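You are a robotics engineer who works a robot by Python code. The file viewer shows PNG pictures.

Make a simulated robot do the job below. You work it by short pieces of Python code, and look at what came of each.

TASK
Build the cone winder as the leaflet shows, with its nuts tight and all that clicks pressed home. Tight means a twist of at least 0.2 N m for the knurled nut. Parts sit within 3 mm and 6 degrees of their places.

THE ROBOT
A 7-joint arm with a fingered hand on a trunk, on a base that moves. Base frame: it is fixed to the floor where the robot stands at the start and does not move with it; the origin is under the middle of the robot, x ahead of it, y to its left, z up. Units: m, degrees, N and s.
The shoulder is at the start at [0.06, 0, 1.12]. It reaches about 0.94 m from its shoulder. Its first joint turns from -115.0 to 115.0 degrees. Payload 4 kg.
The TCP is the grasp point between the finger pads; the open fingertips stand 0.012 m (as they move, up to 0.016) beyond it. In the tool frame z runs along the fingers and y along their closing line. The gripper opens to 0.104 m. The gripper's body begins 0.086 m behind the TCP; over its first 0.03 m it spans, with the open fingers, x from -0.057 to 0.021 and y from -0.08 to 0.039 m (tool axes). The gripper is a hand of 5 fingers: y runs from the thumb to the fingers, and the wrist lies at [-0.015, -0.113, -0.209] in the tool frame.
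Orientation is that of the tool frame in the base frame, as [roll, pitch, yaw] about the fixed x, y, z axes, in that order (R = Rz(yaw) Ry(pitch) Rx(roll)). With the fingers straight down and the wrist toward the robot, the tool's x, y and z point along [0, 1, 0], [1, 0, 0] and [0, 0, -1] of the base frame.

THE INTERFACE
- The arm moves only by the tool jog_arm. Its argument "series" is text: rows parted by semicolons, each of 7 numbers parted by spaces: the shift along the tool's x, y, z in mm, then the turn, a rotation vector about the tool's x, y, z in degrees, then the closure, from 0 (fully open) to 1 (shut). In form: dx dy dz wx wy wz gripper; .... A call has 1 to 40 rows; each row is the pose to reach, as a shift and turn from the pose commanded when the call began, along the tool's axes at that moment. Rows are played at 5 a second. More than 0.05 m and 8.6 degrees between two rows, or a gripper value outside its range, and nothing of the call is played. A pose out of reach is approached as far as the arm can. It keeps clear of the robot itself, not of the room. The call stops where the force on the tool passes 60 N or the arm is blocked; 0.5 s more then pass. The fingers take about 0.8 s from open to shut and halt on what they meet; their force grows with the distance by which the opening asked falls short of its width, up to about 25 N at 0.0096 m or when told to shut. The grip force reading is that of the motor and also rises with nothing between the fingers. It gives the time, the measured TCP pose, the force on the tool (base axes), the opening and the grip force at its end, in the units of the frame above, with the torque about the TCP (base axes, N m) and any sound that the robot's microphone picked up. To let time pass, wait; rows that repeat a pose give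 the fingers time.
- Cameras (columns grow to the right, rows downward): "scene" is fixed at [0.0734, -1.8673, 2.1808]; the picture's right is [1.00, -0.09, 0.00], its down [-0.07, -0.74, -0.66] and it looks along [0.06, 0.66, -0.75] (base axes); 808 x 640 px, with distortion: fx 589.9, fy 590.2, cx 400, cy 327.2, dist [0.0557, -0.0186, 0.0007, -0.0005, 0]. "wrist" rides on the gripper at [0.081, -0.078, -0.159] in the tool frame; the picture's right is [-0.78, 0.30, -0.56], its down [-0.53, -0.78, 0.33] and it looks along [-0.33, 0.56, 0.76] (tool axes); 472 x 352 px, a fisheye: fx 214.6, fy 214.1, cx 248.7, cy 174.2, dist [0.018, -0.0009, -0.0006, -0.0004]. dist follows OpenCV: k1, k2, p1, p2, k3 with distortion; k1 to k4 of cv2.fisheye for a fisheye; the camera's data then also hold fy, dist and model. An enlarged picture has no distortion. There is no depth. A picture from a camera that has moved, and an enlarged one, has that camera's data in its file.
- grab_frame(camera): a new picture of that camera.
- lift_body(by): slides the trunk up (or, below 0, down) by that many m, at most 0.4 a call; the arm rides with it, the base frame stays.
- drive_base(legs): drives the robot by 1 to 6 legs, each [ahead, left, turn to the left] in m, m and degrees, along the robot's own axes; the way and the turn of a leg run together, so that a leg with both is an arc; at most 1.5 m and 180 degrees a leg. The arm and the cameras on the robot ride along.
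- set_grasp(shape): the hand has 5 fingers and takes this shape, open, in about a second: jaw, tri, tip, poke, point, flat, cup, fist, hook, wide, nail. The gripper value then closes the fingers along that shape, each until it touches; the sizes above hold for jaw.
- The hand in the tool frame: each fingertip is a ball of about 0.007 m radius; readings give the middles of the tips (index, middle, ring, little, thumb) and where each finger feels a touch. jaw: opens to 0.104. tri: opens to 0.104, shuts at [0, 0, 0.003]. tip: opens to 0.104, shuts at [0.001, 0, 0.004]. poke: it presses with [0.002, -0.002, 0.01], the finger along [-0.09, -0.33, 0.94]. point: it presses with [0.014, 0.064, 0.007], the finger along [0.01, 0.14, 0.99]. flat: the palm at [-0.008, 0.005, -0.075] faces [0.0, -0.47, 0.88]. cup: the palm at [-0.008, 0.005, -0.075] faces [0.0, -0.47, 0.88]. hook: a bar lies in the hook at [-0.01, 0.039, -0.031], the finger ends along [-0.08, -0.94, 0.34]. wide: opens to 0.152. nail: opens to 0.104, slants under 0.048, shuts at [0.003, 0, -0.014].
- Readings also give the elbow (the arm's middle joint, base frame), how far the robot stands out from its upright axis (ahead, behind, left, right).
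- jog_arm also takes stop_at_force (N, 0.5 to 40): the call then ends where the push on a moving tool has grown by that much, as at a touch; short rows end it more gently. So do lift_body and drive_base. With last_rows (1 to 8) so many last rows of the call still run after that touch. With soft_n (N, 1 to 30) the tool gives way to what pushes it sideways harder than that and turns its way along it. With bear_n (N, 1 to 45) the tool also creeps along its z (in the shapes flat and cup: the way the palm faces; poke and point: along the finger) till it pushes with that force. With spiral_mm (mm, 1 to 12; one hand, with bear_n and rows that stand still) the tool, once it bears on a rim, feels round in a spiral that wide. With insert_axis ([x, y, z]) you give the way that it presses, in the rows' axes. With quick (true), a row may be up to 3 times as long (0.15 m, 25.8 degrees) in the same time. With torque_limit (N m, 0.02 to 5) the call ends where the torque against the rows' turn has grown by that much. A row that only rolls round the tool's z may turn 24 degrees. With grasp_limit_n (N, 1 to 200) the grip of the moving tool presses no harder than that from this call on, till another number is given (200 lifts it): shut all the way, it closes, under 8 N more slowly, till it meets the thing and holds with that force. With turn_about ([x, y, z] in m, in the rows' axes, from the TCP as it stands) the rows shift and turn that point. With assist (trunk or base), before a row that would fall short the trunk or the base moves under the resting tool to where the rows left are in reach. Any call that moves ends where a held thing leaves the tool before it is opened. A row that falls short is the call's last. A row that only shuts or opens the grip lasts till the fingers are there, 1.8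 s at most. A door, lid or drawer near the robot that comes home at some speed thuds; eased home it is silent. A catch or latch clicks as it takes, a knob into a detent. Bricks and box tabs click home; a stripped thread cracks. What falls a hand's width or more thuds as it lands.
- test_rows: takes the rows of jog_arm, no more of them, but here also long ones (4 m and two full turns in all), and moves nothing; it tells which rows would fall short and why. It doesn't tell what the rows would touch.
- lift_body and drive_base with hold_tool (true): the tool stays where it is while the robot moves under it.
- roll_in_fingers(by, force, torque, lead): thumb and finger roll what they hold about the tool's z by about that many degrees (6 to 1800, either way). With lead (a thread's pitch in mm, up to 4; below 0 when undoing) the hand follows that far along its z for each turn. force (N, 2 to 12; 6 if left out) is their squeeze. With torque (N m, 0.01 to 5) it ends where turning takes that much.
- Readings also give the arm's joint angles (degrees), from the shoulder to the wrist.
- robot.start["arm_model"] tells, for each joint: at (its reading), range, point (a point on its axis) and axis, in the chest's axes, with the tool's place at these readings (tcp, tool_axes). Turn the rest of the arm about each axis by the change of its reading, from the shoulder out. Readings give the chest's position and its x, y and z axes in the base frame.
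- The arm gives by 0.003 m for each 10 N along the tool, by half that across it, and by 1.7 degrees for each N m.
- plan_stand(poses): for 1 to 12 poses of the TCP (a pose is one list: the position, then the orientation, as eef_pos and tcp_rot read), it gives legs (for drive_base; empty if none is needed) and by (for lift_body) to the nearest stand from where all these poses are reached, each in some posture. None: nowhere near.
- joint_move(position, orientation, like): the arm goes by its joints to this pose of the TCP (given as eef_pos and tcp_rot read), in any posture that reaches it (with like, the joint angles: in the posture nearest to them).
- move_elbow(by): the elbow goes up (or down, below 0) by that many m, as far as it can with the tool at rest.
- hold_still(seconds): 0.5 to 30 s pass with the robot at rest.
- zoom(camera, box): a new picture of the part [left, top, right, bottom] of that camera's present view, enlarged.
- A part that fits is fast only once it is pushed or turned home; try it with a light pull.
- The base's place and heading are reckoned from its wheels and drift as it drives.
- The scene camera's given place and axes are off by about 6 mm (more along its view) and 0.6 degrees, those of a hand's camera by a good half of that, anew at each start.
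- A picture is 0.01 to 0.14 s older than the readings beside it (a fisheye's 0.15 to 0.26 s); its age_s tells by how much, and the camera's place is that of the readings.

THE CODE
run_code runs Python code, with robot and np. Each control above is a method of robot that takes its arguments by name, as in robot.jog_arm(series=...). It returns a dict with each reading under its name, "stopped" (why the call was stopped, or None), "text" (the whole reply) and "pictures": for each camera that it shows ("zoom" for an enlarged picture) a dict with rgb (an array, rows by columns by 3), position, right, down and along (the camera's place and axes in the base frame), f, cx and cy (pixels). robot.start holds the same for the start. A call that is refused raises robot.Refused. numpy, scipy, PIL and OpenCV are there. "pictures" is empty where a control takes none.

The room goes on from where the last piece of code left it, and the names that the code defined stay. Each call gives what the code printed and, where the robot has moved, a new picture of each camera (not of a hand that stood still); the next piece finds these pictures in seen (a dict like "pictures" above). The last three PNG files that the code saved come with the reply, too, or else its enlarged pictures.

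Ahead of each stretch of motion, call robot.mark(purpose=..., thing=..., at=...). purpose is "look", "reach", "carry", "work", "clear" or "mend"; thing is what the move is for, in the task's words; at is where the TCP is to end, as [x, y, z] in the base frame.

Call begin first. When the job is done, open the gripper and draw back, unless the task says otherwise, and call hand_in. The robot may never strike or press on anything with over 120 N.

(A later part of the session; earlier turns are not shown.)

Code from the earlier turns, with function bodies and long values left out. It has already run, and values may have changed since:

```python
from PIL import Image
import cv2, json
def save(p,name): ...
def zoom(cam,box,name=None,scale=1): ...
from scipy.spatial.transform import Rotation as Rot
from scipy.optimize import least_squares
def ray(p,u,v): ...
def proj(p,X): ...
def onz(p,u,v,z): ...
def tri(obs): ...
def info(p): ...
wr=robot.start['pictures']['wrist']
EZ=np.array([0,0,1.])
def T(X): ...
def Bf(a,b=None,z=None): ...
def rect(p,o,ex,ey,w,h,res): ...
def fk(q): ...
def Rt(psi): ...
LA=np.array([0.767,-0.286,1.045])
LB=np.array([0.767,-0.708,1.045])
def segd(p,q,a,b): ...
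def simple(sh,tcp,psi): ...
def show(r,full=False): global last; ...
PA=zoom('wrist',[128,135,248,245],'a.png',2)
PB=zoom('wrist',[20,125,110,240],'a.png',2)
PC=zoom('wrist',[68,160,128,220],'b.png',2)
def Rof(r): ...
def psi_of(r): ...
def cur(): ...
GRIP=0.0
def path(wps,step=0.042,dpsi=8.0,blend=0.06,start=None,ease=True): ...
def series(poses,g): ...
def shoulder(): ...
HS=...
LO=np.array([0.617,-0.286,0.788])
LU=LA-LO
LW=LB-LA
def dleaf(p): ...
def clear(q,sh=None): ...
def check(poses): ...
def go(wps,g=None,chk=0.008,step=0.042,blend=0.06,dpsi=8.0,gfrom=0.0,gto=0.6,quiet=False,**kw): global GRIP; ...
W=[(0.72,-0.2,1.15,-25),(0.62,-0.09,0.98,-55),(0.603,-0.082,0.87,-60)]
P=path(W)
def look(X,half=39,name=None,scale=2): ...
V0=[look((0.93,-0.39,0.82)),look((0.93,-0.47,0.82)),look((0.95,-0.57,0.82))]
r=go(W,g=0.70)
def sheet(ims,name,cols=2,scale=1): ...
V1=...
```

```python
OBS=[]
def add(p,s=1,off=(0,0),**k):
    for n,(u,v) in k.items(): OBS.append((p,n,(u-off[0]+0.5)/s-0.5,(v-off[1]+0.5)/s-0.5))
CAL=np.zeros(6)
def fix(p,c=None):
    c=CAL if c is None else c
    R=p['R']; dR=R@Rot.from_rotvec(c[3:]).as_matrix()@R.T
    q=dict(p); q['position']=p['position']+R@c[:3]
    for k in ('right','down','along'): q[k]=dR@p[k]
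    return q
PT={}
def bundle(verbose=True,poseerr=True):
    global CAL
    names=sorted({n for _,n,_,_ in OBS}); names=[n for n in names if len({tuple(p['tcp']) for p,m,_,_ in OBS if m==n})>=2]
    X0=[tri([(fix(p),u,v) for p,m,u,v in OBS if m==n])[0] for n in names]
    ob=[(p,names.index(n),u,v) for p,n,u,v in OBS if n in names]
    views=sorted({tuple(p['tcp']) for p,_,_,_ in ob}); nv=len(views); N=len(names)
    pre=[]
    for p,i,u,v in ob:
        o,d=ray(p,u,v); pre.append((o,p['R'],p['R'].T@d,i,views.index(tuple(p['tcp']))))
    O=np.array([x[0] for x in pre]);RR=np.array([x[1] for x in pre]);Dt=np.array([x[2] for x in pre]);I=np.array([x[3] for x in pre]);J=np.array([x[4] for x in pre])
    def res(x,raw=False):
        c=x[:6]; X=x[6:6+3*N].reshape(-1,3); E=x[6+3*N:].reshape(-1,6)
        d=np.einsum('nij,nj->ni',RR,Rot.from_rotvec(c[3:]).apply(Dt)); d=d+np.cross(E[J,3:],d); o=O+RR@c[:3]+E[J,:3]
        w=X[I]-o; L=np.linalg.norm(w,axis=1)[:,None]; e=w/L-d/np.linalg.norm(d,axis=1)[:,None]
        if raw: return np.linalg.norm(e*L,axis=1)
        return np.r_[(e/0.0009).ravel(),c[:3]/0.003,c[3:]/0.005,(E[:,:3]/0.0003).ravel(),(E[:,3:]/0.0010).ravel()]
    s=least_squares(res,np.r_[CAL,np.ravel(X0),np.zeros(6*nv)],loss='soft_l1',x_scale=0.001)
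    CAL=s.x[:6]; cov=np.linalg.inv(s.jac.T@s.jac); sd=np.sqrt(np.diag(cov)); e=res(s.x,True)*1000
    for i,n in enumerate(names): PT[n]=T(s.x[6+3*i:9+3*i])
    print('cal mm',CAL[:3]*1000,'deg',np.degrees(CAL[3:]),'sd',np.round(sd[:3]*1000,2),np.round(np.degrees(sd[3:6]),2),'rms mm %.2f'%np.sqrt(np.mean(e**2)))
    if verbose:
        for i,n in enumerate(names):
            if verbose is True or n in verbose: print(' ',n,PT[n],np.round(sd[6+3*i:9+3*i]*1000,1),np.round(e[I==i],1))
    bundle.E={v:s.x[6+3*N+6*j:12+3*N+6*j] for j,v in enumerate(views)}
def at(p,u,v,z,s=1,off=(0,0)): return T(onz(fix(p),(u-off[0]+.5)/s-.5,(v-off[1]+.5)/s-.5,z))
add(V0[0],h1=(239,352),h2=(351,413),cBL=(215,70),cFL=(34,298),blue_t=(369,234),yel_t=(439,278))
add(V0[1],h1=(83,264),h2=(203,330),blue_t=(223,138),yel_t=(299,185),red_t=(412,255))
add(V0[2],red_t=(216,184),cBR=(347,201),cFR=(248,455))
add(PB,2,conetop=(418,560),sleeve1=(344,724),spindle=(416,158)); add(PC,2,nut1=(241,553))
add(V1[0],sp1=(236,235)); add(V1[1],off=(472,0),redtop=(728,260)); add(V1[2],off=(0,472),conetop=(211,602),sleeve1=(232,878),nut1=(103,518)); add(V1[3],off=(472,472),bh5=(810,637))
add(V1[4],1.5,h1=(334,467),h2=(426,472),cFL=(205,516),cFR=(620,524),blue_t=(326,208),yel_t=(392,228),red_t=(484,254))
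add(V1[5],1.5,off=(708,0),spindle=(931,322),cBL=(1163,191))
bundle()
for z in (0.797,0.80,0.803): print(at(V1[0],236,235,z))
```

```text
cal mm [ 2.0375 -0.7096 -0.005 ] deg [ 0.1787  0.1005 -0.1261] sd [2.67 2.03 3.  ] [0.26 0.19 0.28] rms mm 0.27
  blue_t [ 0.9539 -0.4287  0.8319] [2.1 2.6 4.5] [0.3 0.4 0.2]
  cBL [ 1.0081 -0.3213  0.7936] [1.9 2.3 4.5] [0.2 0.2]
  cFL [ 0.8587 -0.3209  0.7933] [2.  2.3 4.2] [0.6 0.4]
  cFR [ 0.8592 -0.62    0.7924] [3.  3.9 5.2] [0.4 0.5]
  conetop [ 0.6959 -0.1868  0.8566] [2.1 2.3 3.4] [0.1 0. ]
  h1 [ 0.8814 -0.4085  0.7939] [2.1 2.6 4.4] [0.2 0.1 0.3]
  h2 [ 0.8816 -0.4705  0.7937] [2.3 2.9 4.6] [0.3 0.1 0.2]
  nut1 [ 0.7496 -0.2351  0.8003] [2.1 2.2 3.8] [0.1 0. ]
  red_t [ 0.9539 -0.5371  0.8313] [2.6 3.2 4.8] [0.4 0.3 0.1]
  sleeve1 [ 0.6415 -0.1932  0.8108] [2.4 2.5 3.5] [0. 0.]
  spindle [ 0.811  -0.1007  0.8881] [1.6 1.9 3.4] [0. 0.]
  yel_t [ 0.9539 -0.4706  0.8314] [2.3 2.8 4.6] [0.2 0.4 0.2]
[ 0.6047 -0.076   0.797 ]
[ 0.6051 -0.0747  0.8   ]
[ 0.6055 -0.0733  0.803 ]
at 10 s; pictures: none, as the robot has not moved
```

```python
def tcp_for(X,psi,off):
    return np.r_[T(Bf(X)-Rt(psi)@np.array(off)),psi]
def tips(r=None):
    r=last if r is None else r
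    f=np.array(r['fingertips']); return f[0],f[4],(f[0]+f[4])/2
q=tcp_for((0.6046,-0.0765,0.812),-60,(0.002,0,-0.0146)); print(q)
r=go([q],step=0.025); print(tips())
V2=[look((0.605,-0.077,0.80)),look((0.706,-0.053,0.83)),look((0.67,-0.19,0.84)),look((0.644,0.04,0.795))]
sheet(V2,'a.png')
```

```text
[  0.6029  -0.0775   0.7974 -60.    ]
t 11.2 T [ 0.6047 -0.0766  0.7958] psi -59.9 zax [-0.004 -0.   ] F [ 0.4  0.1 -0.8] M [-0.02 -0.01  0.  ] op 0.0309 gf 0.1 stop None
  q [-61.6, 66.8, -7.5, 100.4, -42.1, 39.5, 156.4] elbow [ 0.4576 -0.0331  1.3479] ideal [ 0.49   -0.0505  1.3459] sh [ 0.3051 -0.3136  1.2077]
(array([ 0.0017,  0.0227, -0.0143]), array([ 0.0021, -0.0232, -0.0149]), array([ 0.0019, -0.0002, -0.0146]))
at 11 s; pictures: scene, wrist, a.png
```

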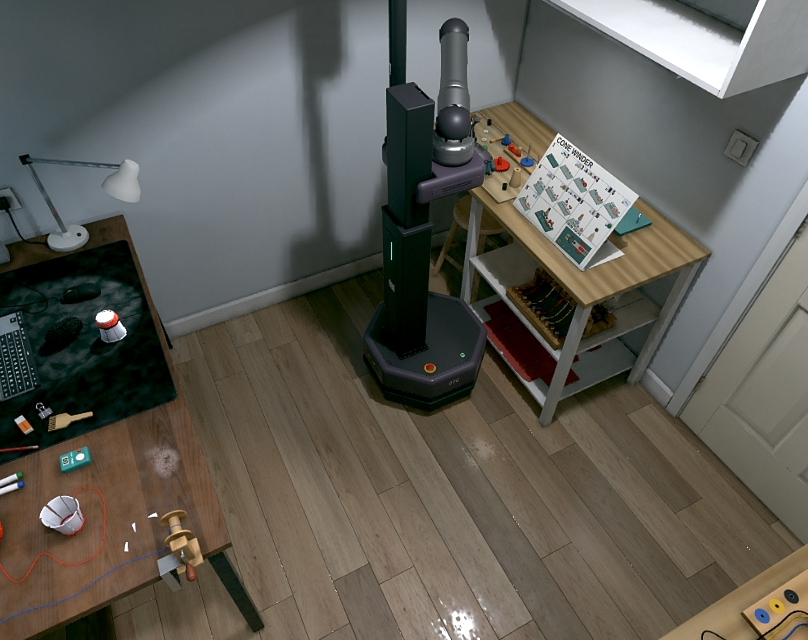

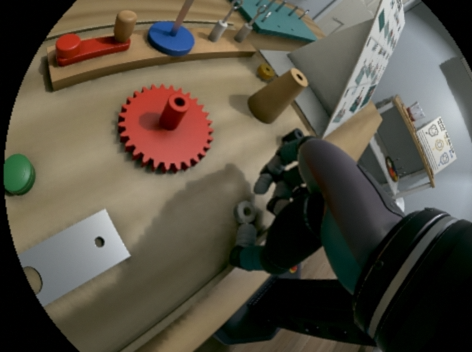

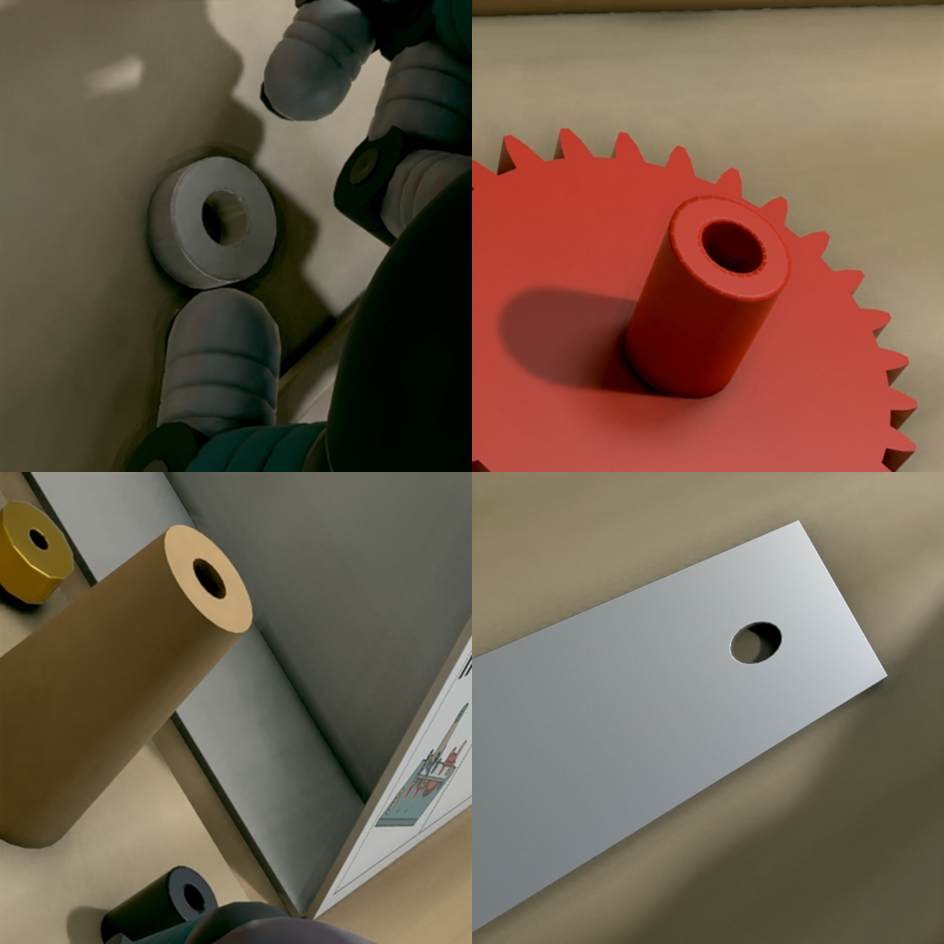

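```python
add(V2[0],sp1=(225,217)); add(V2[1],off=(472,0),redtop=(732,246)); add(V2[2],off=(0,472),conetop=(209,578),sleeve1=(194,898),nut1=(39,539)); add(V2[3],off=(472,472),bh5=(756,642))
add(V1[3],off=(472,472),bc1=(838,560),bc2=(893,657)); add(V2[3],off=(472,472),bc1=(799,520),bc2=(887,675))
bundle()
def draw(p,circles=(),balls=(),pts=(),s=2,gamma=1.0):
    q=fix(p); im=cv2.resize((255*(p['rgb']/255.)**gamma).astype(np.uint8),None,fx=s,fy=s,interpolation=cv2.INTER_CUBIC)
    P=lambda X:(proj(q,X)+.5)*s-.5
    def poly(L,col):
        for x in L: cv2.circle(im,tuple(np.round(P(x)*8).astype(int).tolist()),8,col,-1,cv2.LINE_AA,3)
    for c,r_ in circles: poly([Bf(c)+r_*np.array([np.cos(t),np.sin(t),0]) for t in np.linspace(0,6.283,37)],(0,255,0))
    for c,r_ in balls:
        C=p['tcp']+p['R']@np.array(c); d=C-q['position']; d/=np.linalg.norm(d); e1=np.cross(d,EZ); e1/=np.linalg.norm(e1); e2=np.cross(d,e1)
        poly([C+r_*(e1*np.cos(t)+e2*np.sin(t)) for t in np.linspace(0,6.283,37)],(255,255,0))
    for c in pts: poly([Bf(c)],(255,0,255))
    return im
Image.fromarray(draw(V2[0],[(PT['sp1'],0.010),(PT['sp1']-[0,0,.008],0.010),(PT['sp1'],0.0043)],[(tips()[0],.007),(tips()[1],.007)],gamma=0.6)).save('a.png')
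def intool(X): return Rof(last).T@(Bf(X)-np.array(last['eef_pos']))
print(intool(PT['sp1']))
```

```text
cal mm [-1.4576 -3.7978  0.0233] deg [ 0.1557  0.4548 -0.0043] sd [2.55 2.82 3.  ] [0.25 0.24 0.27] rms mm 1204.72
  bc1 [0.6627 0.0282 0.7996] [3.1 2.5 7.1] [0. 0.]
  bc2 [0.6267 0.0294 0.7989] [3.  2.5 7.3] [0.1 0. ]
  bh5 [0.8393 0.1857 3.7522] [  65.5  107.  1309.2] [5447.  5593.5]
  blue_t [ 0.9512 -0.4296  0.8321] [2.6 2.6 4.4] [0.2 0.5 0.3]
  cBL [ 1.0058 -0.3219  0.7944] [2.4 2.4 4.4] [0.1 0.1]
  cFL [ 0.8566 -0.3213  0.7928] [2.6 2.4 4.1] [0.7 0.5]
  cFR [ 0.856  -0.6204  0.7914] [3.5 3.6 5. ] [0.4 0.6]
  conetop [ 0.6932 -0.1866  0.8552] [2.8 2.4 3.4] [0.4 0.1 0.1]
  h1 [ 0.8789 -0.4091  0.7934] [2.6 2.6 4.3] [0.2 0.1 0.2]
  h2 [ 0.879  -0.4711  0.7932] [2.8 2.8 4.5] [0.3 0.1 0.2]
  nut1 [ 0.7474 -0.235   0.7989] [2.7 2.3 3.7] [0.1 0.2 0.2]
  red_t [ 0.9506 -0.5377  0.8314] [3.1 3.  4.7] [0.4 0.2 0.2]
  redtop [ 0.7061 -0.0513  0.8282] [2.9 2.3 3.4] [0.1 0.1]
  sleeve1 [ 0.639  -0.1926  0.809 ] [3.  2.5 3.4] [0.1 0.  0. ]
  sp1 [ 0.6026 -0.075   0.7952] [3.1 2.7 3.7] [0.1 0.1]
  spindle [ 0.809  -0.1007  0.8879] [2.4 2.1 3.4] [0.3 0.1]
  yel_t [ 0.951  -0.4714  0.8315] [2.8 2.7 4.5] [0.2 0.5 0.3]
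[-0.001  -0.0024  0.0006]
at 11 s; pictures: a.png
```

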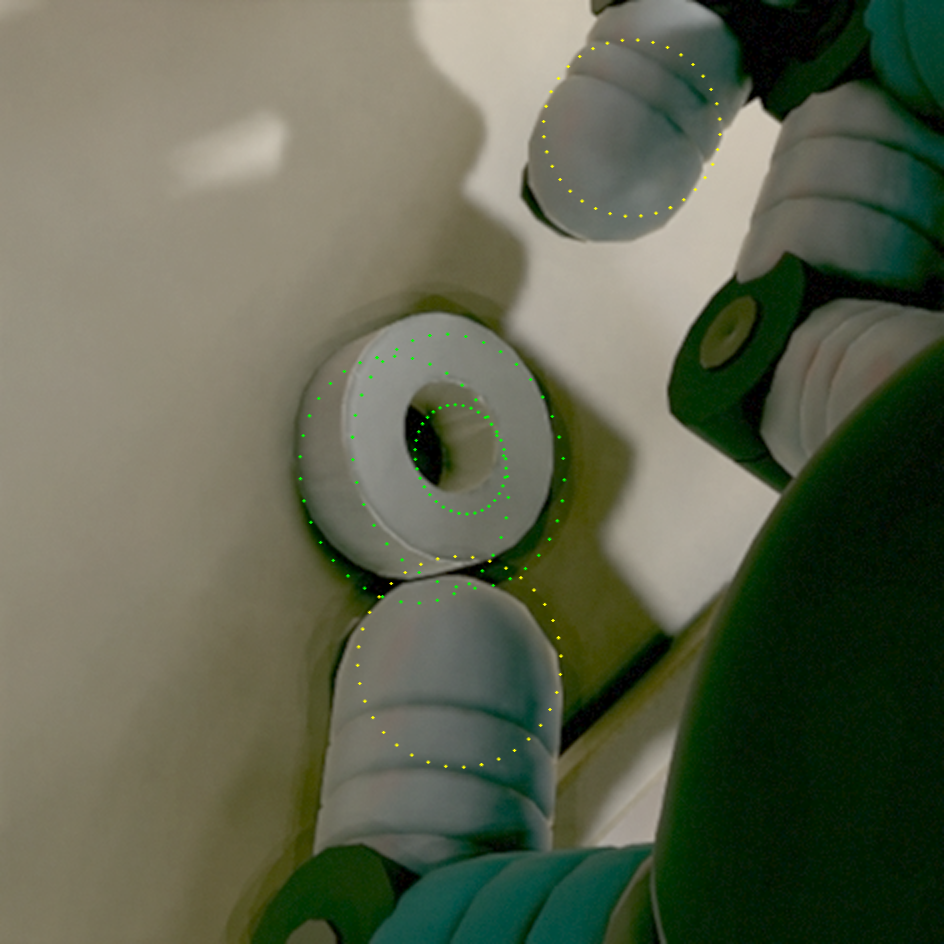

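```python
TOBS=[]  # (picture, tool point, u, v, sigma)
def bundle(verbose=True):
    global CAL
    names=sorted({n for _,n,_,_ in OBS}); names=[n for n in names if len({tuple(p['tcp']) for p,m,_,_ in OBS if m==n})>=2]
    X0=[]
    for n in names:
        o=[(fix(p),u,v) for p,m,u,v in OBS if m==n]; X=tri(o)[0]
        if not .77<X[2]<1.06: X=onz(*o[0],0.8)
        X0.append(X)
    X0=np.array(X0)
    ob=[(p,names.index(n),u,v) for p,n,u,v in OBS if n in names]
    views=sorted({tuple(p['tcp']) for p,_,_,_ in ob}); nv=len(views); N=len(names); pre=[]
    for p,i,u,v in ob:
        o,d=ray(p,u,v); pre.append((o,p['R'],p['R'].T@d,i,views.index(tuple(p['tcp']))))
    O,RR,Dt,I,J=[np.array([x[k] for x in pre]) for k in range(5)]
    TO=[]
    for p,c,u,v,sg in TOBS:
        o,d=ray(p,u,v); TO.append((p['R'].T@(o-p['tcp']),p['R'].T@d,np.array(c),sg))
    def res(x,raw=False):
        c=x[:6]; X=x[6:6+3*N].reshape(-1,3); E=x[6+3*N:].reshape(-1,6); Rc=Rot.from_rotvec(c[3:])
        d=np.einsum('nij,nj->ni',RR,Rc.apply(Dt)); d=d+np.cross(E[J,3:],d); o=O+RR@c[:3]+E[J,:3]
        w=X[I]-o; L=np.linalg.norm(w,axis=1)[:,None]; e=w/L-d/np.linalg.norm(d,axis=1)[:,None]
        te=[np.cross(P-o_-c[:3],Rc.apply(d_))/sg for o_,d_,P,sg in TO]
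        if raw: return np.linalg.norm(e*L,axis=1),[round(np.linalg.norm(t)*x_[3]*1000,2) for t,x_ in zip(te,TO)]
        e=e/0.0009; e=e/(1+(e**2).sum(1,keepdims=True)/9)**.25
        return np.r_[e.ravel(),np.ravel(te),c[:3]/0.003,c[3:]/0.005,(E[:,:3]/0.0003).ravel(),(E[:,3:]/0.0010).ravel(),(X[:,2]-X0[:,2])/0.03]
    s=least_squares(res,np.r_[CAL,np.ravel(X0),np.zeros(6*nv)],x_scale=0.001)
    CAL=s.x[:6]; cov=np.linalg.inv(s.jac.T@s.jac); sd=np.sqrt(np.diag(cov)); e,te=res(s.x,True); e=e*1000
    for i,n in enumerate(names): PT[n]=T(s.x[6+3*i:9+3*i])
    bundle.E={v:s.x[6+3*N+6*j:12+3*N+6*j] for j,v in enumerate(views)}; EE=np.array(list(bundle.E.values()))
    print('cal mm',CAL[:3]*1000,'deg',np.degrees(CAL[3:]),'sd',np.round(sd[:3]*1000,2),np.round(np.degrees(sd[3:6]),2),'rms mm %.2f'%np.sqrt(np.mean(e**2)),'tool',te,'maxE',np.round(np.abs(EE).max(0)*1000,2))
    if verbose:
        for i,n in enumerate(names):
            if verbose is True or n in verbose: print(' ',n,PT[n],np.round(sd[6+3*i:9+3*i]*1000,1),np.round(e[I==i],1))
TOBS+=[(V2[0],tips()[0],611/2,158/2,0.0006),(V2[0],tips()[1],451/2,680/2,0.0006)]
CAL=np.zeros(6); bundle()
Image.fromarray(draw(V2[0],[(PT['sp1'],0.010),(PT['sp1']-[0,0,.008],0.010),(PT['sp1'],0.0043)],[(tips()[0],.007),(tips()[1],.007)],gamma=0.6)).save('a.png')
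print(intool(PT['sp1']))
```

```text
cal mm [ 0.0158 -4.1762 -2.7621] deg [-0.1947  0.4142 -0.0993] sd [1.18 1.02 1.6 ] [0.16 0.13 0.2 ] rms mm 0.29 tool [np.float64(0.49), np.float64(0.38)] maxE [1.08 0.18 0.27 1.19 1.7  0.82]
  bc1 [0.6638 0.0282 0.807 ] [1.1 1.2 5.6] [0.1 0. ]
  bc2 [0.6285 0.0291 0.7981] [0.6 1.3 6.2] [0.2 0.1]
  bh5 [0.6454 0.0419 0.8256] [ 1.4  2.2 23.2] [0.1 0.1]
  blue_t [ 0.9527 -0.4277  0.8387] [1.2 1.4 2.6] [0.1 0.6 0.5]
  cBL [ 1.0074 -0.3204  0.8007] [1.2 1.4 2.6] [0. 0.]
  cFL [ 0.8585 -0.3201  0.7988] [1.  1.3 2.3] [0.6 0.4]
  cFR [ 0.8581 -0.6172  0.7993] [1.8 2.1 3. ] [0.4 0.6]
  conetop [ 0.6953 -0.1861  0.8597] [0.7 1.2 1.8] [0.4 0.1 0.1]
  h1 [ 0.8808 -0.4075  0.8   ] [1.2 1.4 2.5] [0.2 0.1 0.2]
  h2 [ 0.8809 -0.4692  0.8001] [1.3 1.5 2.6] [0.3 0.1 0.2]
  nut1 [ 0.7494 -0.2344  0.8042] [0.8 1.2 2. ] [0.2 0.1 0.1]
  red_t [ 0.9521 -0.5352  0.8386] [1.5 1.7 2.8] [0.5 0.2 0.4]
  redtop [ 0.708  -0.0511  0.8318] [0.9 1.2 2.1] [0.2 0.1]
  sleeve1 [ 0.6412 -0.1923  0.8135] [0.7 1.4 1.9] [0.2 0.1 0.1]
  sp1 [ 0.6046 -0.0757  0.7978] [0.5 1.6 2.3] [0.2 0.1]
  spindle [ 0.8105 -0.0998  0.8923] [0.9 1.  2. ] [0.2 0. ]
  yel_t [ 0.9526 -0.4693  0.8383] [1.4 1.5 2.7] [0.2 0.5 0.5]
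[ 0.0004 -0.0008 -0.002 ]
at 11 s; pictures: a.png
```

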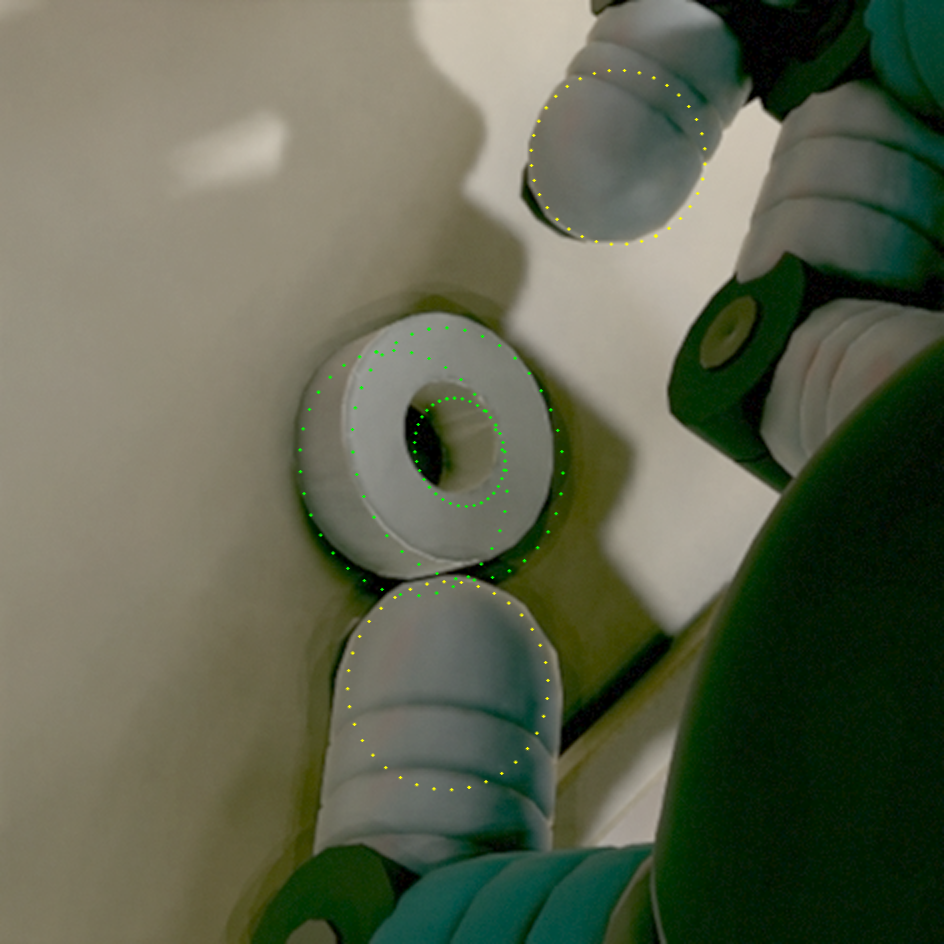

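```python
X=at(V2[0],225,217,0.798); print(X,intool(X))
q=tcp_for((X[0],X[1],0.8015),psi_of(last),(0.002,0,-0.0146)); print(q)
def rows(n,g,d=(0,0,0),w=(0,0,0)): return '; '.join(' '.join('%.2f'%x for x in list(d)+list(w))+' %.4f'%g for _ in range(n))
q2=q.copy(); q2[2]=0.776
P=np.array([q+[0,0,0.003,0],q-[0,0,0.002,0],q-[0,0,0.005,0],q-[0,0,0.008,0],q2])
r=robot.jog_arm(series=series(P,GRIP),stop_at_force=3); show(r,True)
```

```text
[ 0.6062 -0.0756  0.798 ] [ 0.0017 -0.0001 -0.0022]
[  0.6044  -0.0766   0.7869 -59.9003]
t 13.0 T [ 0.607  -0.0771  0.7804] psi -60.0 zax [0.007 0.002] F [ 0.8 -0.7  0.5] M [-0.04 -0.    0.02] op 0.0309 gf 0.2 stop stopped in row 5: the force on the tool changed by as much as was asked; the commanded pose now lies on the row's line, as far along as the tool got
clock: 13.0
eef_pos: [0.593, 0.1507, 0.7804]
tcp_rot: [179.9, -0.4, 51.5]
contact_force: [1.0, -0.4, 0.5]
torque: [-0.04, -0.02, 0.02]
opening: 0.0309
gripper_force: 0.2
shape: nail
fingertips: [[0.0015, 0.0214, -0.0141], [-0.0097, -0.004, -0.0467], [-0.0246, -0.0076, -0.0552], [-0.0362, -0.0077, -0.0621], [0.0021, -0.0232, -0.0149]]
touch: [[0.0053, 0.019, -0.0069], -, -, -, -]
joint angles: [-62.5, 69.4, -8.4, 99.2, -42.2, 38.1, 157.9]
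elbow: [0.4359, 0.145, 1.3315]
joints allow a turn about the tool's z of: [120.0, -40.0]
trunk travel left (down, up): [-0.788, 0.202]
robot x, y, heading: [0.3419, -0.2046, 21.3]
stands out: [0.4, 0.276, 0.389, 0.276]
chest position: [0.344, -0.2014, 1.2078]
chest axes: [[0.9311, 0.3648, -0.0009], [-0.3648, 0.9311, -0.0022], [0.0001, 0.0023, 1.0]]
stopped in row 5: the force on the tool changed by as much as was asked; the commanded pose now lies on the row's line, as far along as the tool got
at 13 s; pictures: scene, wrist
```

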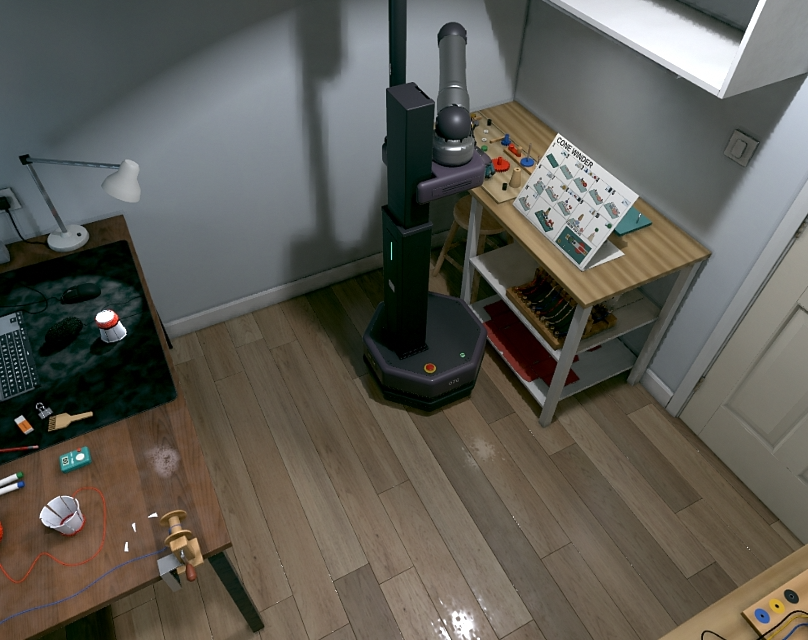

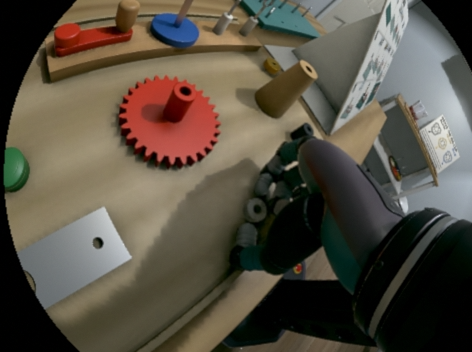

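```python
V3=[look((0.605,-0.077,0.80)),look((0.706,-0.053,0.83)),look((0.67,-0.19,0.84)),look((0.644,0.04,0.795))]
sheet([(255*(p['rgb']/255.)**0.7).astype(np.uint8) for p in V3],'a.png')
```

```text
at 13 s; pictures: a.png
```

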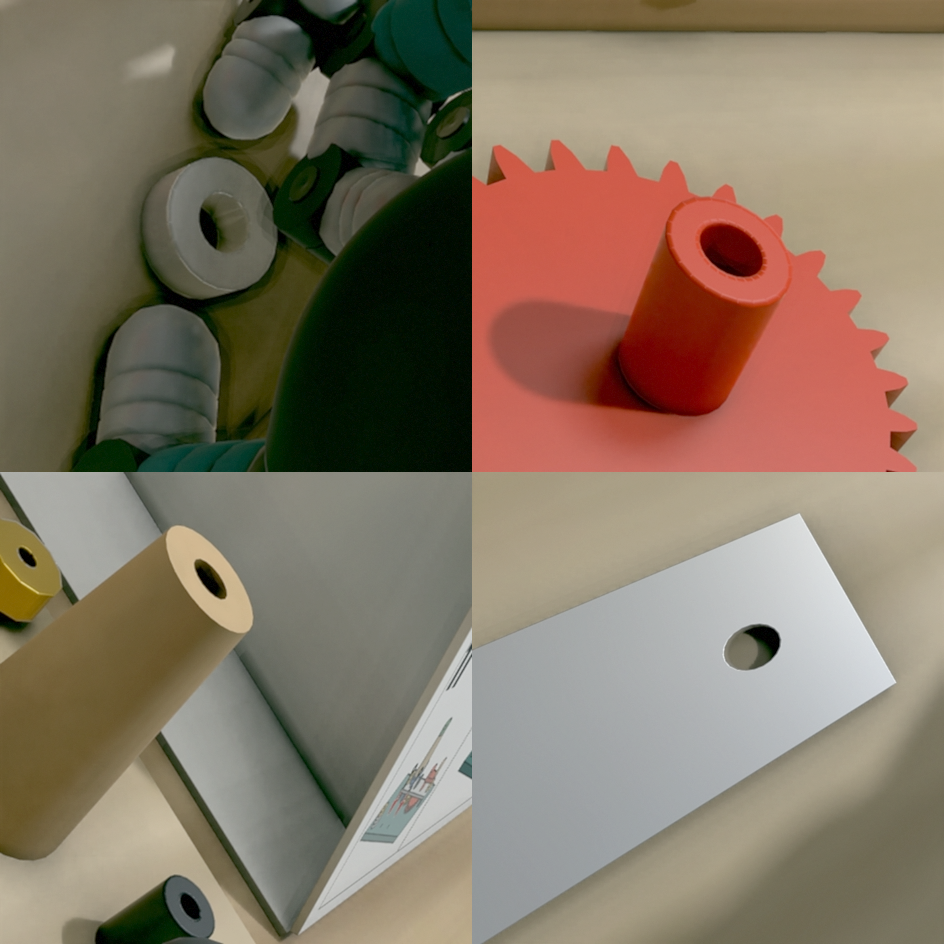

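```python
import inspect
add(V3[0],sp1=(225,222)); add(V3[1],off=(472,0),redtop=(731,250)); add(V3[2],off=(0,472),conetop=(209,579),sleeve1=(190,906),nut1=(28,557)); add(V3[3],off=(472,472),bh5=(752,647),bc1=(799,513),bc2=(896,683))
SGE=[0.0003,0.001]; ZPRI={}
def bundle(verbose=True):
    global CAL
    names=sorted({n for _,n,_,_ in OBS}); names=[n for n in names if len({tuple(p['tcp']) for p,m,_,_ in OBS if m==n})>=2]
    X0=[];ZS=[]
    for n in names:
        o=[(fix(p),u,v) for p,m,u,v in OBS if m==n]; X=tri(o)[0]
        if not .77<X[2]<1.06: X=onz(*o[0],0.8)
        if n in ZPRI: X=onz(*o[0],ZPRI[n][0])
        X0.append(X); ZS.append(ZPRI[n][1] if n in ZPRI else 0.03)
    X0=np.array(X0); ZS=np.array(ZS)
    ob=[(p,names.index(n),u,v) for p,n,u,v in OBS if n in names]
    views=list(dict.fromkeys(tuple(p['tcp']) for p,_,_,_ in ob)); nv=len(views); N=len(names); pre=[]
    for p,i,u,v in ob:
        o,d=ray(p,u,v); pre.append((o,p['R'],p['R'].T@d,i,views.index(tuple(p['tcp'])),o-p['tcp']))
    O,RR,Dt,I,J,LV=[np.array([x[k] for x in pre]) for k in range(6)]
    TO=[]
    for p,c,u,v,sg in TOBS:
        o,d=ray(p,u,v); TO.append((p['R'].T@(o-p['tcp']),p['R'].T@d,np.array(c),sg))
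    def res(x,raw=False):
        c=x[:6]; X=x[6:6+3*N].reshape(-1,3); E=x[6+3*N:].reshape(-1,6); Rc=Rot.from_rotvec(c[3:])
        d=np.einsum('nij,nj->ni',RR,Rc.apply(Dt)); d=d+np.cross(E[J,3:],d); o=O+RR@c[:3]+E[J,:3]+np.cross(E[J,3:],LV)
        w=X[I]-o; L=np.linalg.norm(w,axis=1)[:,None]; e=w/L-d/np.linalg.norm(d,axis=1)[:,None]
        te=[np.cross(P-o_-c[:3],Rc.apply(d_))/sg for o_,d_,P,sg in TO]
        if raw: return np.linalg.norm(e*L,axis=1),[round(float(np.linalg.norm(t)*x_[3]*1000),2) for t,x_ in zip(te,TO)]
        e=e/0.0009; e=e/(1+(e**2).sum(1,keepdims=True)/9)**.25
        return np.r_[e.ravel(),np.ravel(te),c[:3]/0.003,c[3:]/0.005,(E[:,:3]/SGE[0]).ravel(),(E[:,3:]/SGE[1]).ravel(),(X[:,2]-X0[:,2])/ZS]
    s=least_squares(res,np.r_[CAL,np.ravel(X0),np.zeros(6*nv)],x_scale=0.001)
    CAL=s.x[:6]; cov=np.linalg.inv(s.jac.T@s.jac); sd=np.sqrt(np.diag(cov)); e,te=res(s.x,True); e=e*1000
    for i,n in enumerate(names): PT[n]=T(s.x[6+3*i:9+3*i])
    bundle.E={v:s.x[6+3*N+6*j:12+3*N+6*j] for j,v in enumerate(views)}
    print('cal mm',CAL[:3]*1000,'deg',np.degrees(CAL[3:]),'sd',np.round(sd[:3]*1000,2),np.round(np.degrees(sd[3:6]),2),'rms mm %.2f'%np.sqrt(np.mean(e**2)),'tool',te,'cost %.1f'%s.cost)
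    if verbose:
        for v,E in list(bundle.E.items())[-8:]: print('  view',T(v),'E mm',np.round(T(E[:3])*1000,1),'deg',np.round(np.degrees(T(E[3:])),2))
        for i,n in enumerate(names):
            if verbose is True or n in verbose: print(' ',n,PT[n],np.round(sd[6+3*i:9+3*i]*1000,1),np.round(e[I==i],1))
SGE=[0.0008,0.003]; bundle()
def tool_at(p,u,v,zt,s=1,off=(0,0)):
    o,d=ray(fix(p),(u-off[0]+.5)/s-.5,(v-off[1]+.5)/s-.5); o=p['R'].T@(o-p['tcp']); d=p['R'].T@d; return o+d*(zt-o[2])/d[2]
print(tool_at(V3[0],225,222,-0.0149))
```

```text
cal mm [ 0.4299 -3.1202 -2.5492] deg [0.03   0.2531 0.057 ] sd [1.22 1.1  1.67] [0.19 0.18 0.22] rms mm 0.23 tool [0.47, 0.53] cost 16.2
  view [ 0.7728 -0.4623  1.18  ] E mm [-0.1  0.2  0.2] deg [ 0.03 -0.02  0.03]
  view [ 0.5992 -0.0826  0.8712] E mm [ 1.8 -0.2 -0.2] deg [ 0.02 -0.04  0.02]
  view [ 0.6047 -0.0766  0.7958] E mm [-1.5  0.4  0.6] deg [0.01 0.03 0.03]
  view [ 0.607  -0.0771  0.7804] E mm [-0.3 -0.3 -0.5] deg [ 0.04 -0.03 -0.07]
  bc1 [0.6644 0.0278 0.804 ] [1.1 1.3 4.5] [0.1 0.1 0.1]
  bc2 [0.6286 0.029  0.7999] [0.7 1.4 6.4] [0.  0.1 0. ]
  bh5 [0.6469 0.0425 0.8077] [ 0.9  1.6 10.3] [0.2 0.  0.1]
  blue_t [ 0.9525 -0.4293  0.8358] [1.6 1.8 2.9] [0.2 0.5 0.3]
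  cBL [ 1.0072 -0.3219  0.7977] [1.6 1.8 3. ] [0.2 0.1]
  cFL [ 0.8579 -0.3211  0.7966] [1.2 1.6 2.6] [0.6 0.4]
  cFR [ 0.8572 -0.6197  0.7963] [2.2 2.6 3.4] [0.4 0.6]
  conetop [ 0.6951 -0.1865  0.859 ] [0.8 1.3 1.9] [0.2 0.  0.1 0.1]
  h1 [ 0.8802 -0.4088  0.7975] [1.4 1.7 2.8] [0.2 0.1 0.3]
  h2 [ 0.8802 -0.4708  0.7974] [1.6 1.9 2.9] [0.3 0.1 0.2]
  nut1 [ 0.7489 -0.235   0.8032] [1.  1.4 2.2] [0.  0.1 0.  0.1]
  red_t [ 0.9519 -0.5373  0.8354] [2.  2.1 3.2] [0.4 0.3 0.2]
  redtop [ 0.7081 -0.0515  0.8315] [1.1 1.3 2.2] [0.1 0.1 0. ]
  sleeve1 [ 0.641  -0.1927  0.8131] [0.8 1.5 1.9] [0.1 0.1 0.1 0.1]
  sp1 [ 0.6045 -0.0754  0.7986] [0.7 1.7 2.3] [0.1 0.1 0.1]
  spindle [ 0.8106 -0.1006  0.8911] [1.  1.2 2.1] [0.1 0. ]
  yel_t [ 0.9523 -0.4711  0.8353] [1.8 1.9 3. ] [0.2 0.4 0.3]
[-0.003  -0.0006 -0.0149]
at 13 s; pictures: none, as the robot has not moved
```

```python
ZPRI['sp1']=(0.7948,0.0007); bundle(['sp1','cBL','cFL','cFR','blue_t','red_t','redtop','nut1','sleeve1'])
Xt=tool_at(V3[0],225,222,-0.0149); print(Xt)
Xw=T(V3[0]['tcp']+V3[0]['R']@Xt)
Image.fromarray(draw(V3[0],[(Xw,0.010),(Xw-[0,0,.008],0.010),(Xw,0.0043)],[(tips()[0],.007),(tips()[1],.007),(tips()[2],.0004)],gamma=0.6)).save('a.png')
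```

```text
cal mm [-0.5695 -2.3132 -0.7053] deg [ 0.0552  0.2175 -0.0475] sd [1.04 0.99 1.2 ] [0.19 0.18 0.2 ] rms mm 0.23 tool [0.76, 0.68] cost 18.4
  view [ 0.7728 -0.4623  1.18  ] E mm [-0.2  0.   0.2] deg [0.02 0.   0.04]
  view [ 0.5992 -0.0826  0.8712] E mm [ 1.9 -0.3 -0.1] deg [ 0.05 -0.02  0.03]
  view [ 0.6047 -0.0766  0.7958] E mm [-1.4  0.5  0.4] deg [-0.    0.02  0.03]
  view [ 0.607  -0.0771  0.7804] E mm [-0.3 -0.2 -0.8] deg [ 0.01 -0.05 -0.07]
  blue_t [ 0.9533 -0.4303  0.8332] [1.5 1.8 2.5] [0.2 0.5 0.3]
  cBL [ 1.0078 -0.3227  0.795 ] [1.5 1.8 2.5] [0.1 0.1]
  cFL [ 0.8583 -0.3222  0.7941] [1.1 1.5 2.1] [0.6 0.4]
  cFR [ 0.8583 -0.6213  0.7935] [1.9 2.5 3. ] [0.4 0.6]
  nut1 [ 0.749  -0.2362  0.8009] [0.9 1.2 1.6] [0.  0.1 0.  0.2]
  red_t [ 0.953  -0.5386  0.8327] [1.8 2.1 2.8] [0.4 0.3 0.2]
  redtop [ 0.7079 -0.0528  0.8289] [1.  1.  1.5] [0.1 0.1 0. ]
  sleeve1 [ 0.6408 -0.1942  0.8108] [0.8 1.2 1.3] [0.1 0.1 0.1 0.1]
  sp1 [ 0.6039 -0.0776  0.7951] [0.6 0.9 0.7] [0.1 0.1 0.1]
[-0.0029 -0.0007 -0.0149]
at 13 s; pictures: a.png
```

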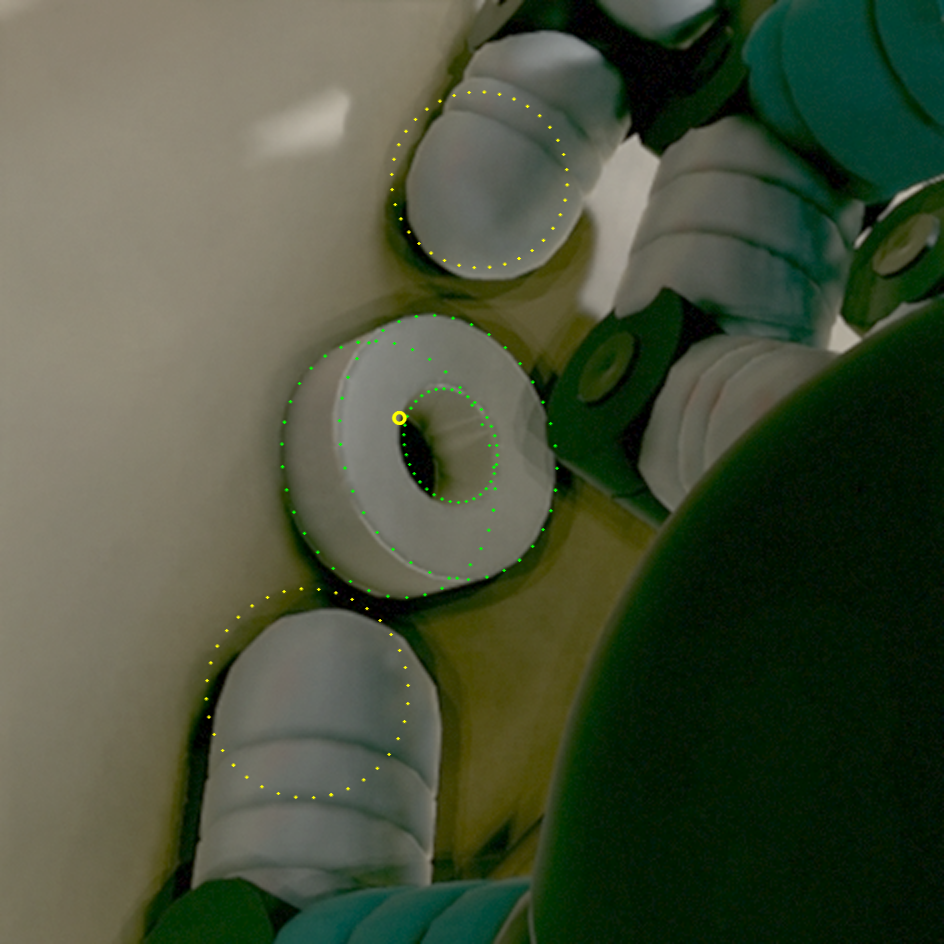

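```python
for p in (V0[0],PA,V1[0],V1[1],V2[0],V2[1],V3[0],V3[1]):
    print(p['R'].T@(p['position']-p['tcp'])*1000,p['R'].T@p['along'],p['R'].T@p['right'],T(p['position']),p['f'],p['cx'],p['cy'])
print(last['pictures']['wrist']['position'],seen['wrist']['position'],look.w['position'])
for p,(u,v) in ((V2[0],(228,290)),(V3[0],(165,305))):
    print(p['R'].T@ray(p,u,v)[1])
```

```text
[  80.3864  -78.9957 -160.2   ] [-0.3337  0.5533  0.7631] [-0.7755  0.2992 -0.556 ] [ 0.6941 -0.3817  1.3402] 1083.9 695.2 254.6
[  80.3864  -78.9957 -160.2   ] [-0.3337  0.5533  0.7631] [-0.7755  0.2992 -0.556 ] [ 0.6941 -0.3817  1.3402] 726.9 474.0 171.3
[  81.9391  -79.291  -158.587 ] [-0.3362  0.5545  0.7613] [-0.7764  0.2944 -0.5573] [0.6308 0.0274 1.0295] 1167.0 461.4 -37.0
[  81.9391  -79.291  -158.587 ] [-0.3362  0.5545  0.7613] [-0.7764  0.2944 -0.5573] [0.6308 0.0274 1.0295] 986.7 733.4 413.6
[  82.7539  -77.4103 -159.355 ] [-0.3364  0.5556  0.7604] [-0.7757  0.2945 -0.5582] [0.6381 0.032  0.955 ] 1226.5 234.0 1.3
[  82.7539  -77.4103 -159.355 ] [-0.3364  0.5556  0.7604] [-0.7757  0.2945 -0.5582] [0.6381 0.032  0.955 ] 1021.1 614.1 617.8
[  80.7726  -79.1782 -160.3784] [-0.3333  0.5558  0.7615] [-0.7764  0.2965 -0.5562] [0.6362 0.0315 0.9412] 1224.6 172.7 18.8
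[  80.7726  -79.1782 -160.3784] [-0.3333  0.5558  0.7615] [-0.7764  0.2965 -0.5562] [0.6362 0.0315 0.9412] 985.5 573.7 664.4
Traceback (most recent call last):
  File "code25", line 4, in <module>
    print(last['pictures']['wrist']['position'],seen['wrist']['position'],look.w['position'])
          ~~~~~~~~~~~~~~~~^^^^^^^^^
KeyError: 'wrist'
at 13 s; pictures: none, as the robot has not moved
```

```python
def Rc(p):
    M=np.column_stack([p['right'],p['down'],p['along']]); u,s,vt=np.linalg.svd(M); return u@vt
ps=[V0[0],V1[0],V2[0],V3[0]]; w0=dict(wr); w0['R']=Rof(robot.start); w0['tcp']=np.array(robot.start['eef_pos']); ps.append(w0)
MR=Rot.from_matrix(np.array([p['R'].T@Rc(p) for p in ps])).mean().as_matrix(); MP=np.mean([p['R'].T@(p['position']-p['tcp']) for p in ps],0); print(MR,MP)
def attach(p):
    if 'read' not in p: p['read']=(p['tcp'],p['R'])
    p['R']=Rc(p)@MR.T; p['tcp']=p['position']-p['R']@MP; return p
for p in V0+V1+V2+V3+[PA,PB,PC]: attach(p)
for p in ps[:4]:
    y=T(p['R'][:,1]); print(T(p['tcp']),T(p['read'][0]),np.round(np.degrees(np.arctan2(y[1],y[0])),2),T(p['R'][:,2]),T(p['read'][1][:,2]))
_look=look
def look(X,half=39,name=None,scale=2):
    key=(tuple(last['eef_pos']),tuple(last['tcp_rot']),last['clock'])
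    if look.t!=key: look.w=robot.grab_frame(camera='wrist')['pictures']['wrist']; look.t=key
    u,v=proj(look.w,Bf(X)); u=float(np.clip(u,half,472-half)); v=float(np.clip(v,half,352-half))
    z=zoom('wrist',[int(u-half),int(v-half),int(u+half),int(v+half)],name,scale)
    z['tcp']=np.array(last['eef_pos']); z['R']=Rof(last); return attach(z)
look.t=None
TOBS.append((V3[0],tips()[0],491/2,194/2,0.0006)); TOBS.append((V3[0],tips()[1],331/2,712/2,0.0006))
bundle(['sp1','cBL','cFL','cFR','blue_t','red_t','redtop','nut1','sleeve1'])
Xt=tool_at(V3[0],225,222,-0.0149); print(Xt)
```

```text
[[-0.776  -0.5347 -0.3346]
 [ 0.2966 -0.7775  0.5546]
 [-0.5567  0.3311  0.7619]] [ 0.0814 -0.0785 -0.1598]
[ 0.7721 -0.4632  1.1802] [ 0.7728 -0.4623  1.18  ] -0.1 [-0.0024 -0.0001 -1.    ] [-0.  0. -1.]
[ 0.5991 -0.0817  0.8701] [ 0.5992 -0.0826  0.8712] -60.03 [-0.003  -0.0027 -1.    ] [-0.003  -0.0018 -1.    ]
[ 0.6063 -0.0772  0.7956] [ 0.6047 -0.0766  0.7958] -59.98 [-0.004  -0.0025 -1.    ] [-0.0039 -0.0002 -1.    ]
[ 0.6064 -0.077   0.781 ] [ 0.607  -0.0771  0.7804] -59.95 [ 0.0084  0.0014 -1.    ] [ 0.0069  0.002  -1.    ]
cal mm [ 0.5767 -1.5624 -0.4259] deg [ 0.0033  0.1793 -0.0412] sd [0.97 0.91 1.13] [0.19 0.18 0.2 ] rms mm 0.23 tool [1.1, 0.36, 0.39, 0.57] cost 19.1
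  view [ 0.7721 -0.4632  1.1802] E mm [-0.2 -0.   0.2] deg [-0.02  0.01  0.03]
  view [ 0.5991 -0.0817  0.8701] E mm [ 1.9 -0.2 -0.2] deg [ 0.06 -0.02  0.04]
  view [ 0.6063 -0.0772  0.7956] E mm [-1.4  0.5  0.5] deg [-0.01  0.02  0.04]
  view [ 0.6064 -0.077   0.781 ] E mm [-0.3 -0.2 -0.8] deg [ 0.01 -0.05 -0.06]
  blue_t [ 0.9542 -0.4298  0.8336] [1.4 1.7 2.4] [0.2 0.5 0.2]
  cBL [ 1.0087 -0.3225  0.7954] [1.5 1.7 2.5] [0.2 0.1]
  cFL [ 0.8593 -0.3219  0.7945] [1.1 1.4 2. ] [0.6 0.4]
  cFR [ 0.8593 -0.6206  0.7941] [1.9 2.5 3. ] [0.4 0.5]
  nut1 [ 0.7502 -0.236   0.8012] [0.9 1.1 1.5] [0.1 0.1 0.  0.2]
  red_t [ 0.9539 -0.538   0.8332] [1.8 2.1 2.7] [0.4 0.3 0.2]
  redtop [ 0.7092 -0.053   0.8289] [1.  0.9 1.4] [0.2 0.1 0. ]
  sleeve1 [ 0.6422 -0.194   0.811 ] [0.7 1.1 1.3] [0.1 0.1 0.1 0.1]
  sp1 [ 0.6053 -0.0777  0.7951] [0.6 0.8 0.7] [0.1 0.1 0.1]
[-0.001   0.0001 -0.0149]
at 13 s; pictures: none, as the robot has not moved
```

```python
r=robot.jog_arm(series='-2.8 0.3 0 0 0 0 0.70; -2.8 0.3 0 0 0 0 1; -2.8 0.3 0 0 0 0 1',bear_n=3,grasp_limit_n=5); GRIP=1.0; show(r,True)
robot.mark(purpose='carry',thing='white spacer',at=Bf(0.954,-0.538,0.82).tolist())
r=robot.jog_arm(series='0 0 -6 0 0 0 1; 0 0 -14 0 0 0 1; 0 0 -22 0 0 0 1'); show(r); print(r['fingertips'],r.get('touch'))
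H=look(T(np.array(last['eef_pos'])+[0,0,0.012]),30); Image.fromarray(draw(H,balls=[(tips()[0],.007),(tips()[1],.007),(tips()[2],.0004)],gamma=0.7)).save('a.png')
```

```text
t 15.0 T [ 0.6022 -0.0787  0.7799] psi -60.0 zax [0.008 0.   ] F [-0.6 -1.5  3.4] M [-0.02 -0.06 -0.02] op 0.014 gf 5.2 stop None
clock: 15.0
eef_pos: [0.5891, 0.1475, 0.7799]
tcp_rot: [179.8, -0.4, 51.5]
contact_force: [0.0, -1.6, 3.4]
mean force: [0.4, 0.03, 2.61]
torque: [0.0, -0.06, -0.02]
opening: 0.014
gripper_force: 5.2
shape: nail
fingertips: [[0.0033, 0.0143, -0.0139], [-0.009, -0.0031, -0.0541], [-0.0252, -0.0069, -0.0633], [-0.0361, -0.0073, -0.0681], [0.0035, -0.0157, -0.0157]]
touch: [[0.0033, 0.0112, -0.0096], -, -, -, [0.0032, -0.0096, -0.0139]]
joint angles: [-63.0, 69.4, -8.6, 99.7, -42.2, 37.8, 158.4]
elbow: [0.4325, 0.1452, 1.333]
joints allow a turn about the tool's z of: [120.0, -40.0]
trunk travel left (down, up): [-0.788, 0.202]
robot x, y, heading: [0.3419, -0.2046, 21.3]
stands out: [0.395, 0.276, 0.388, 0.276]
chest position: [0.344, -0.2016, 1.2078]
chest axes: [[0.9311, 0.3648, -0.0008], [-0.3648, 0.9311, -0.002], [0.0, 0.0022, 1.0]]
t 16.1 T [ 0.6037 -0.0781  0.8011] psi -59.9 zax [0.007 0.002] F [ 0.4  0.6 -0.7] M [-0.03  0.01  0.02] op 0.0135 gf 4.7 stop None
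[[0.0042, 0.0149, -0.0125], [-0.0095, -0.003, -0.0571], [-0.0247, -0.0046, -0.0646], [-0.0373, -0.0053, -0.0685], [0.0035, -0.0157, -0.0157]] [[0.0026, 0.0079, -0.0126], None, None, None, [0.0035, -0.01, -0.0149]]
at 16 s; pictures: scene, wrist, a.png
```

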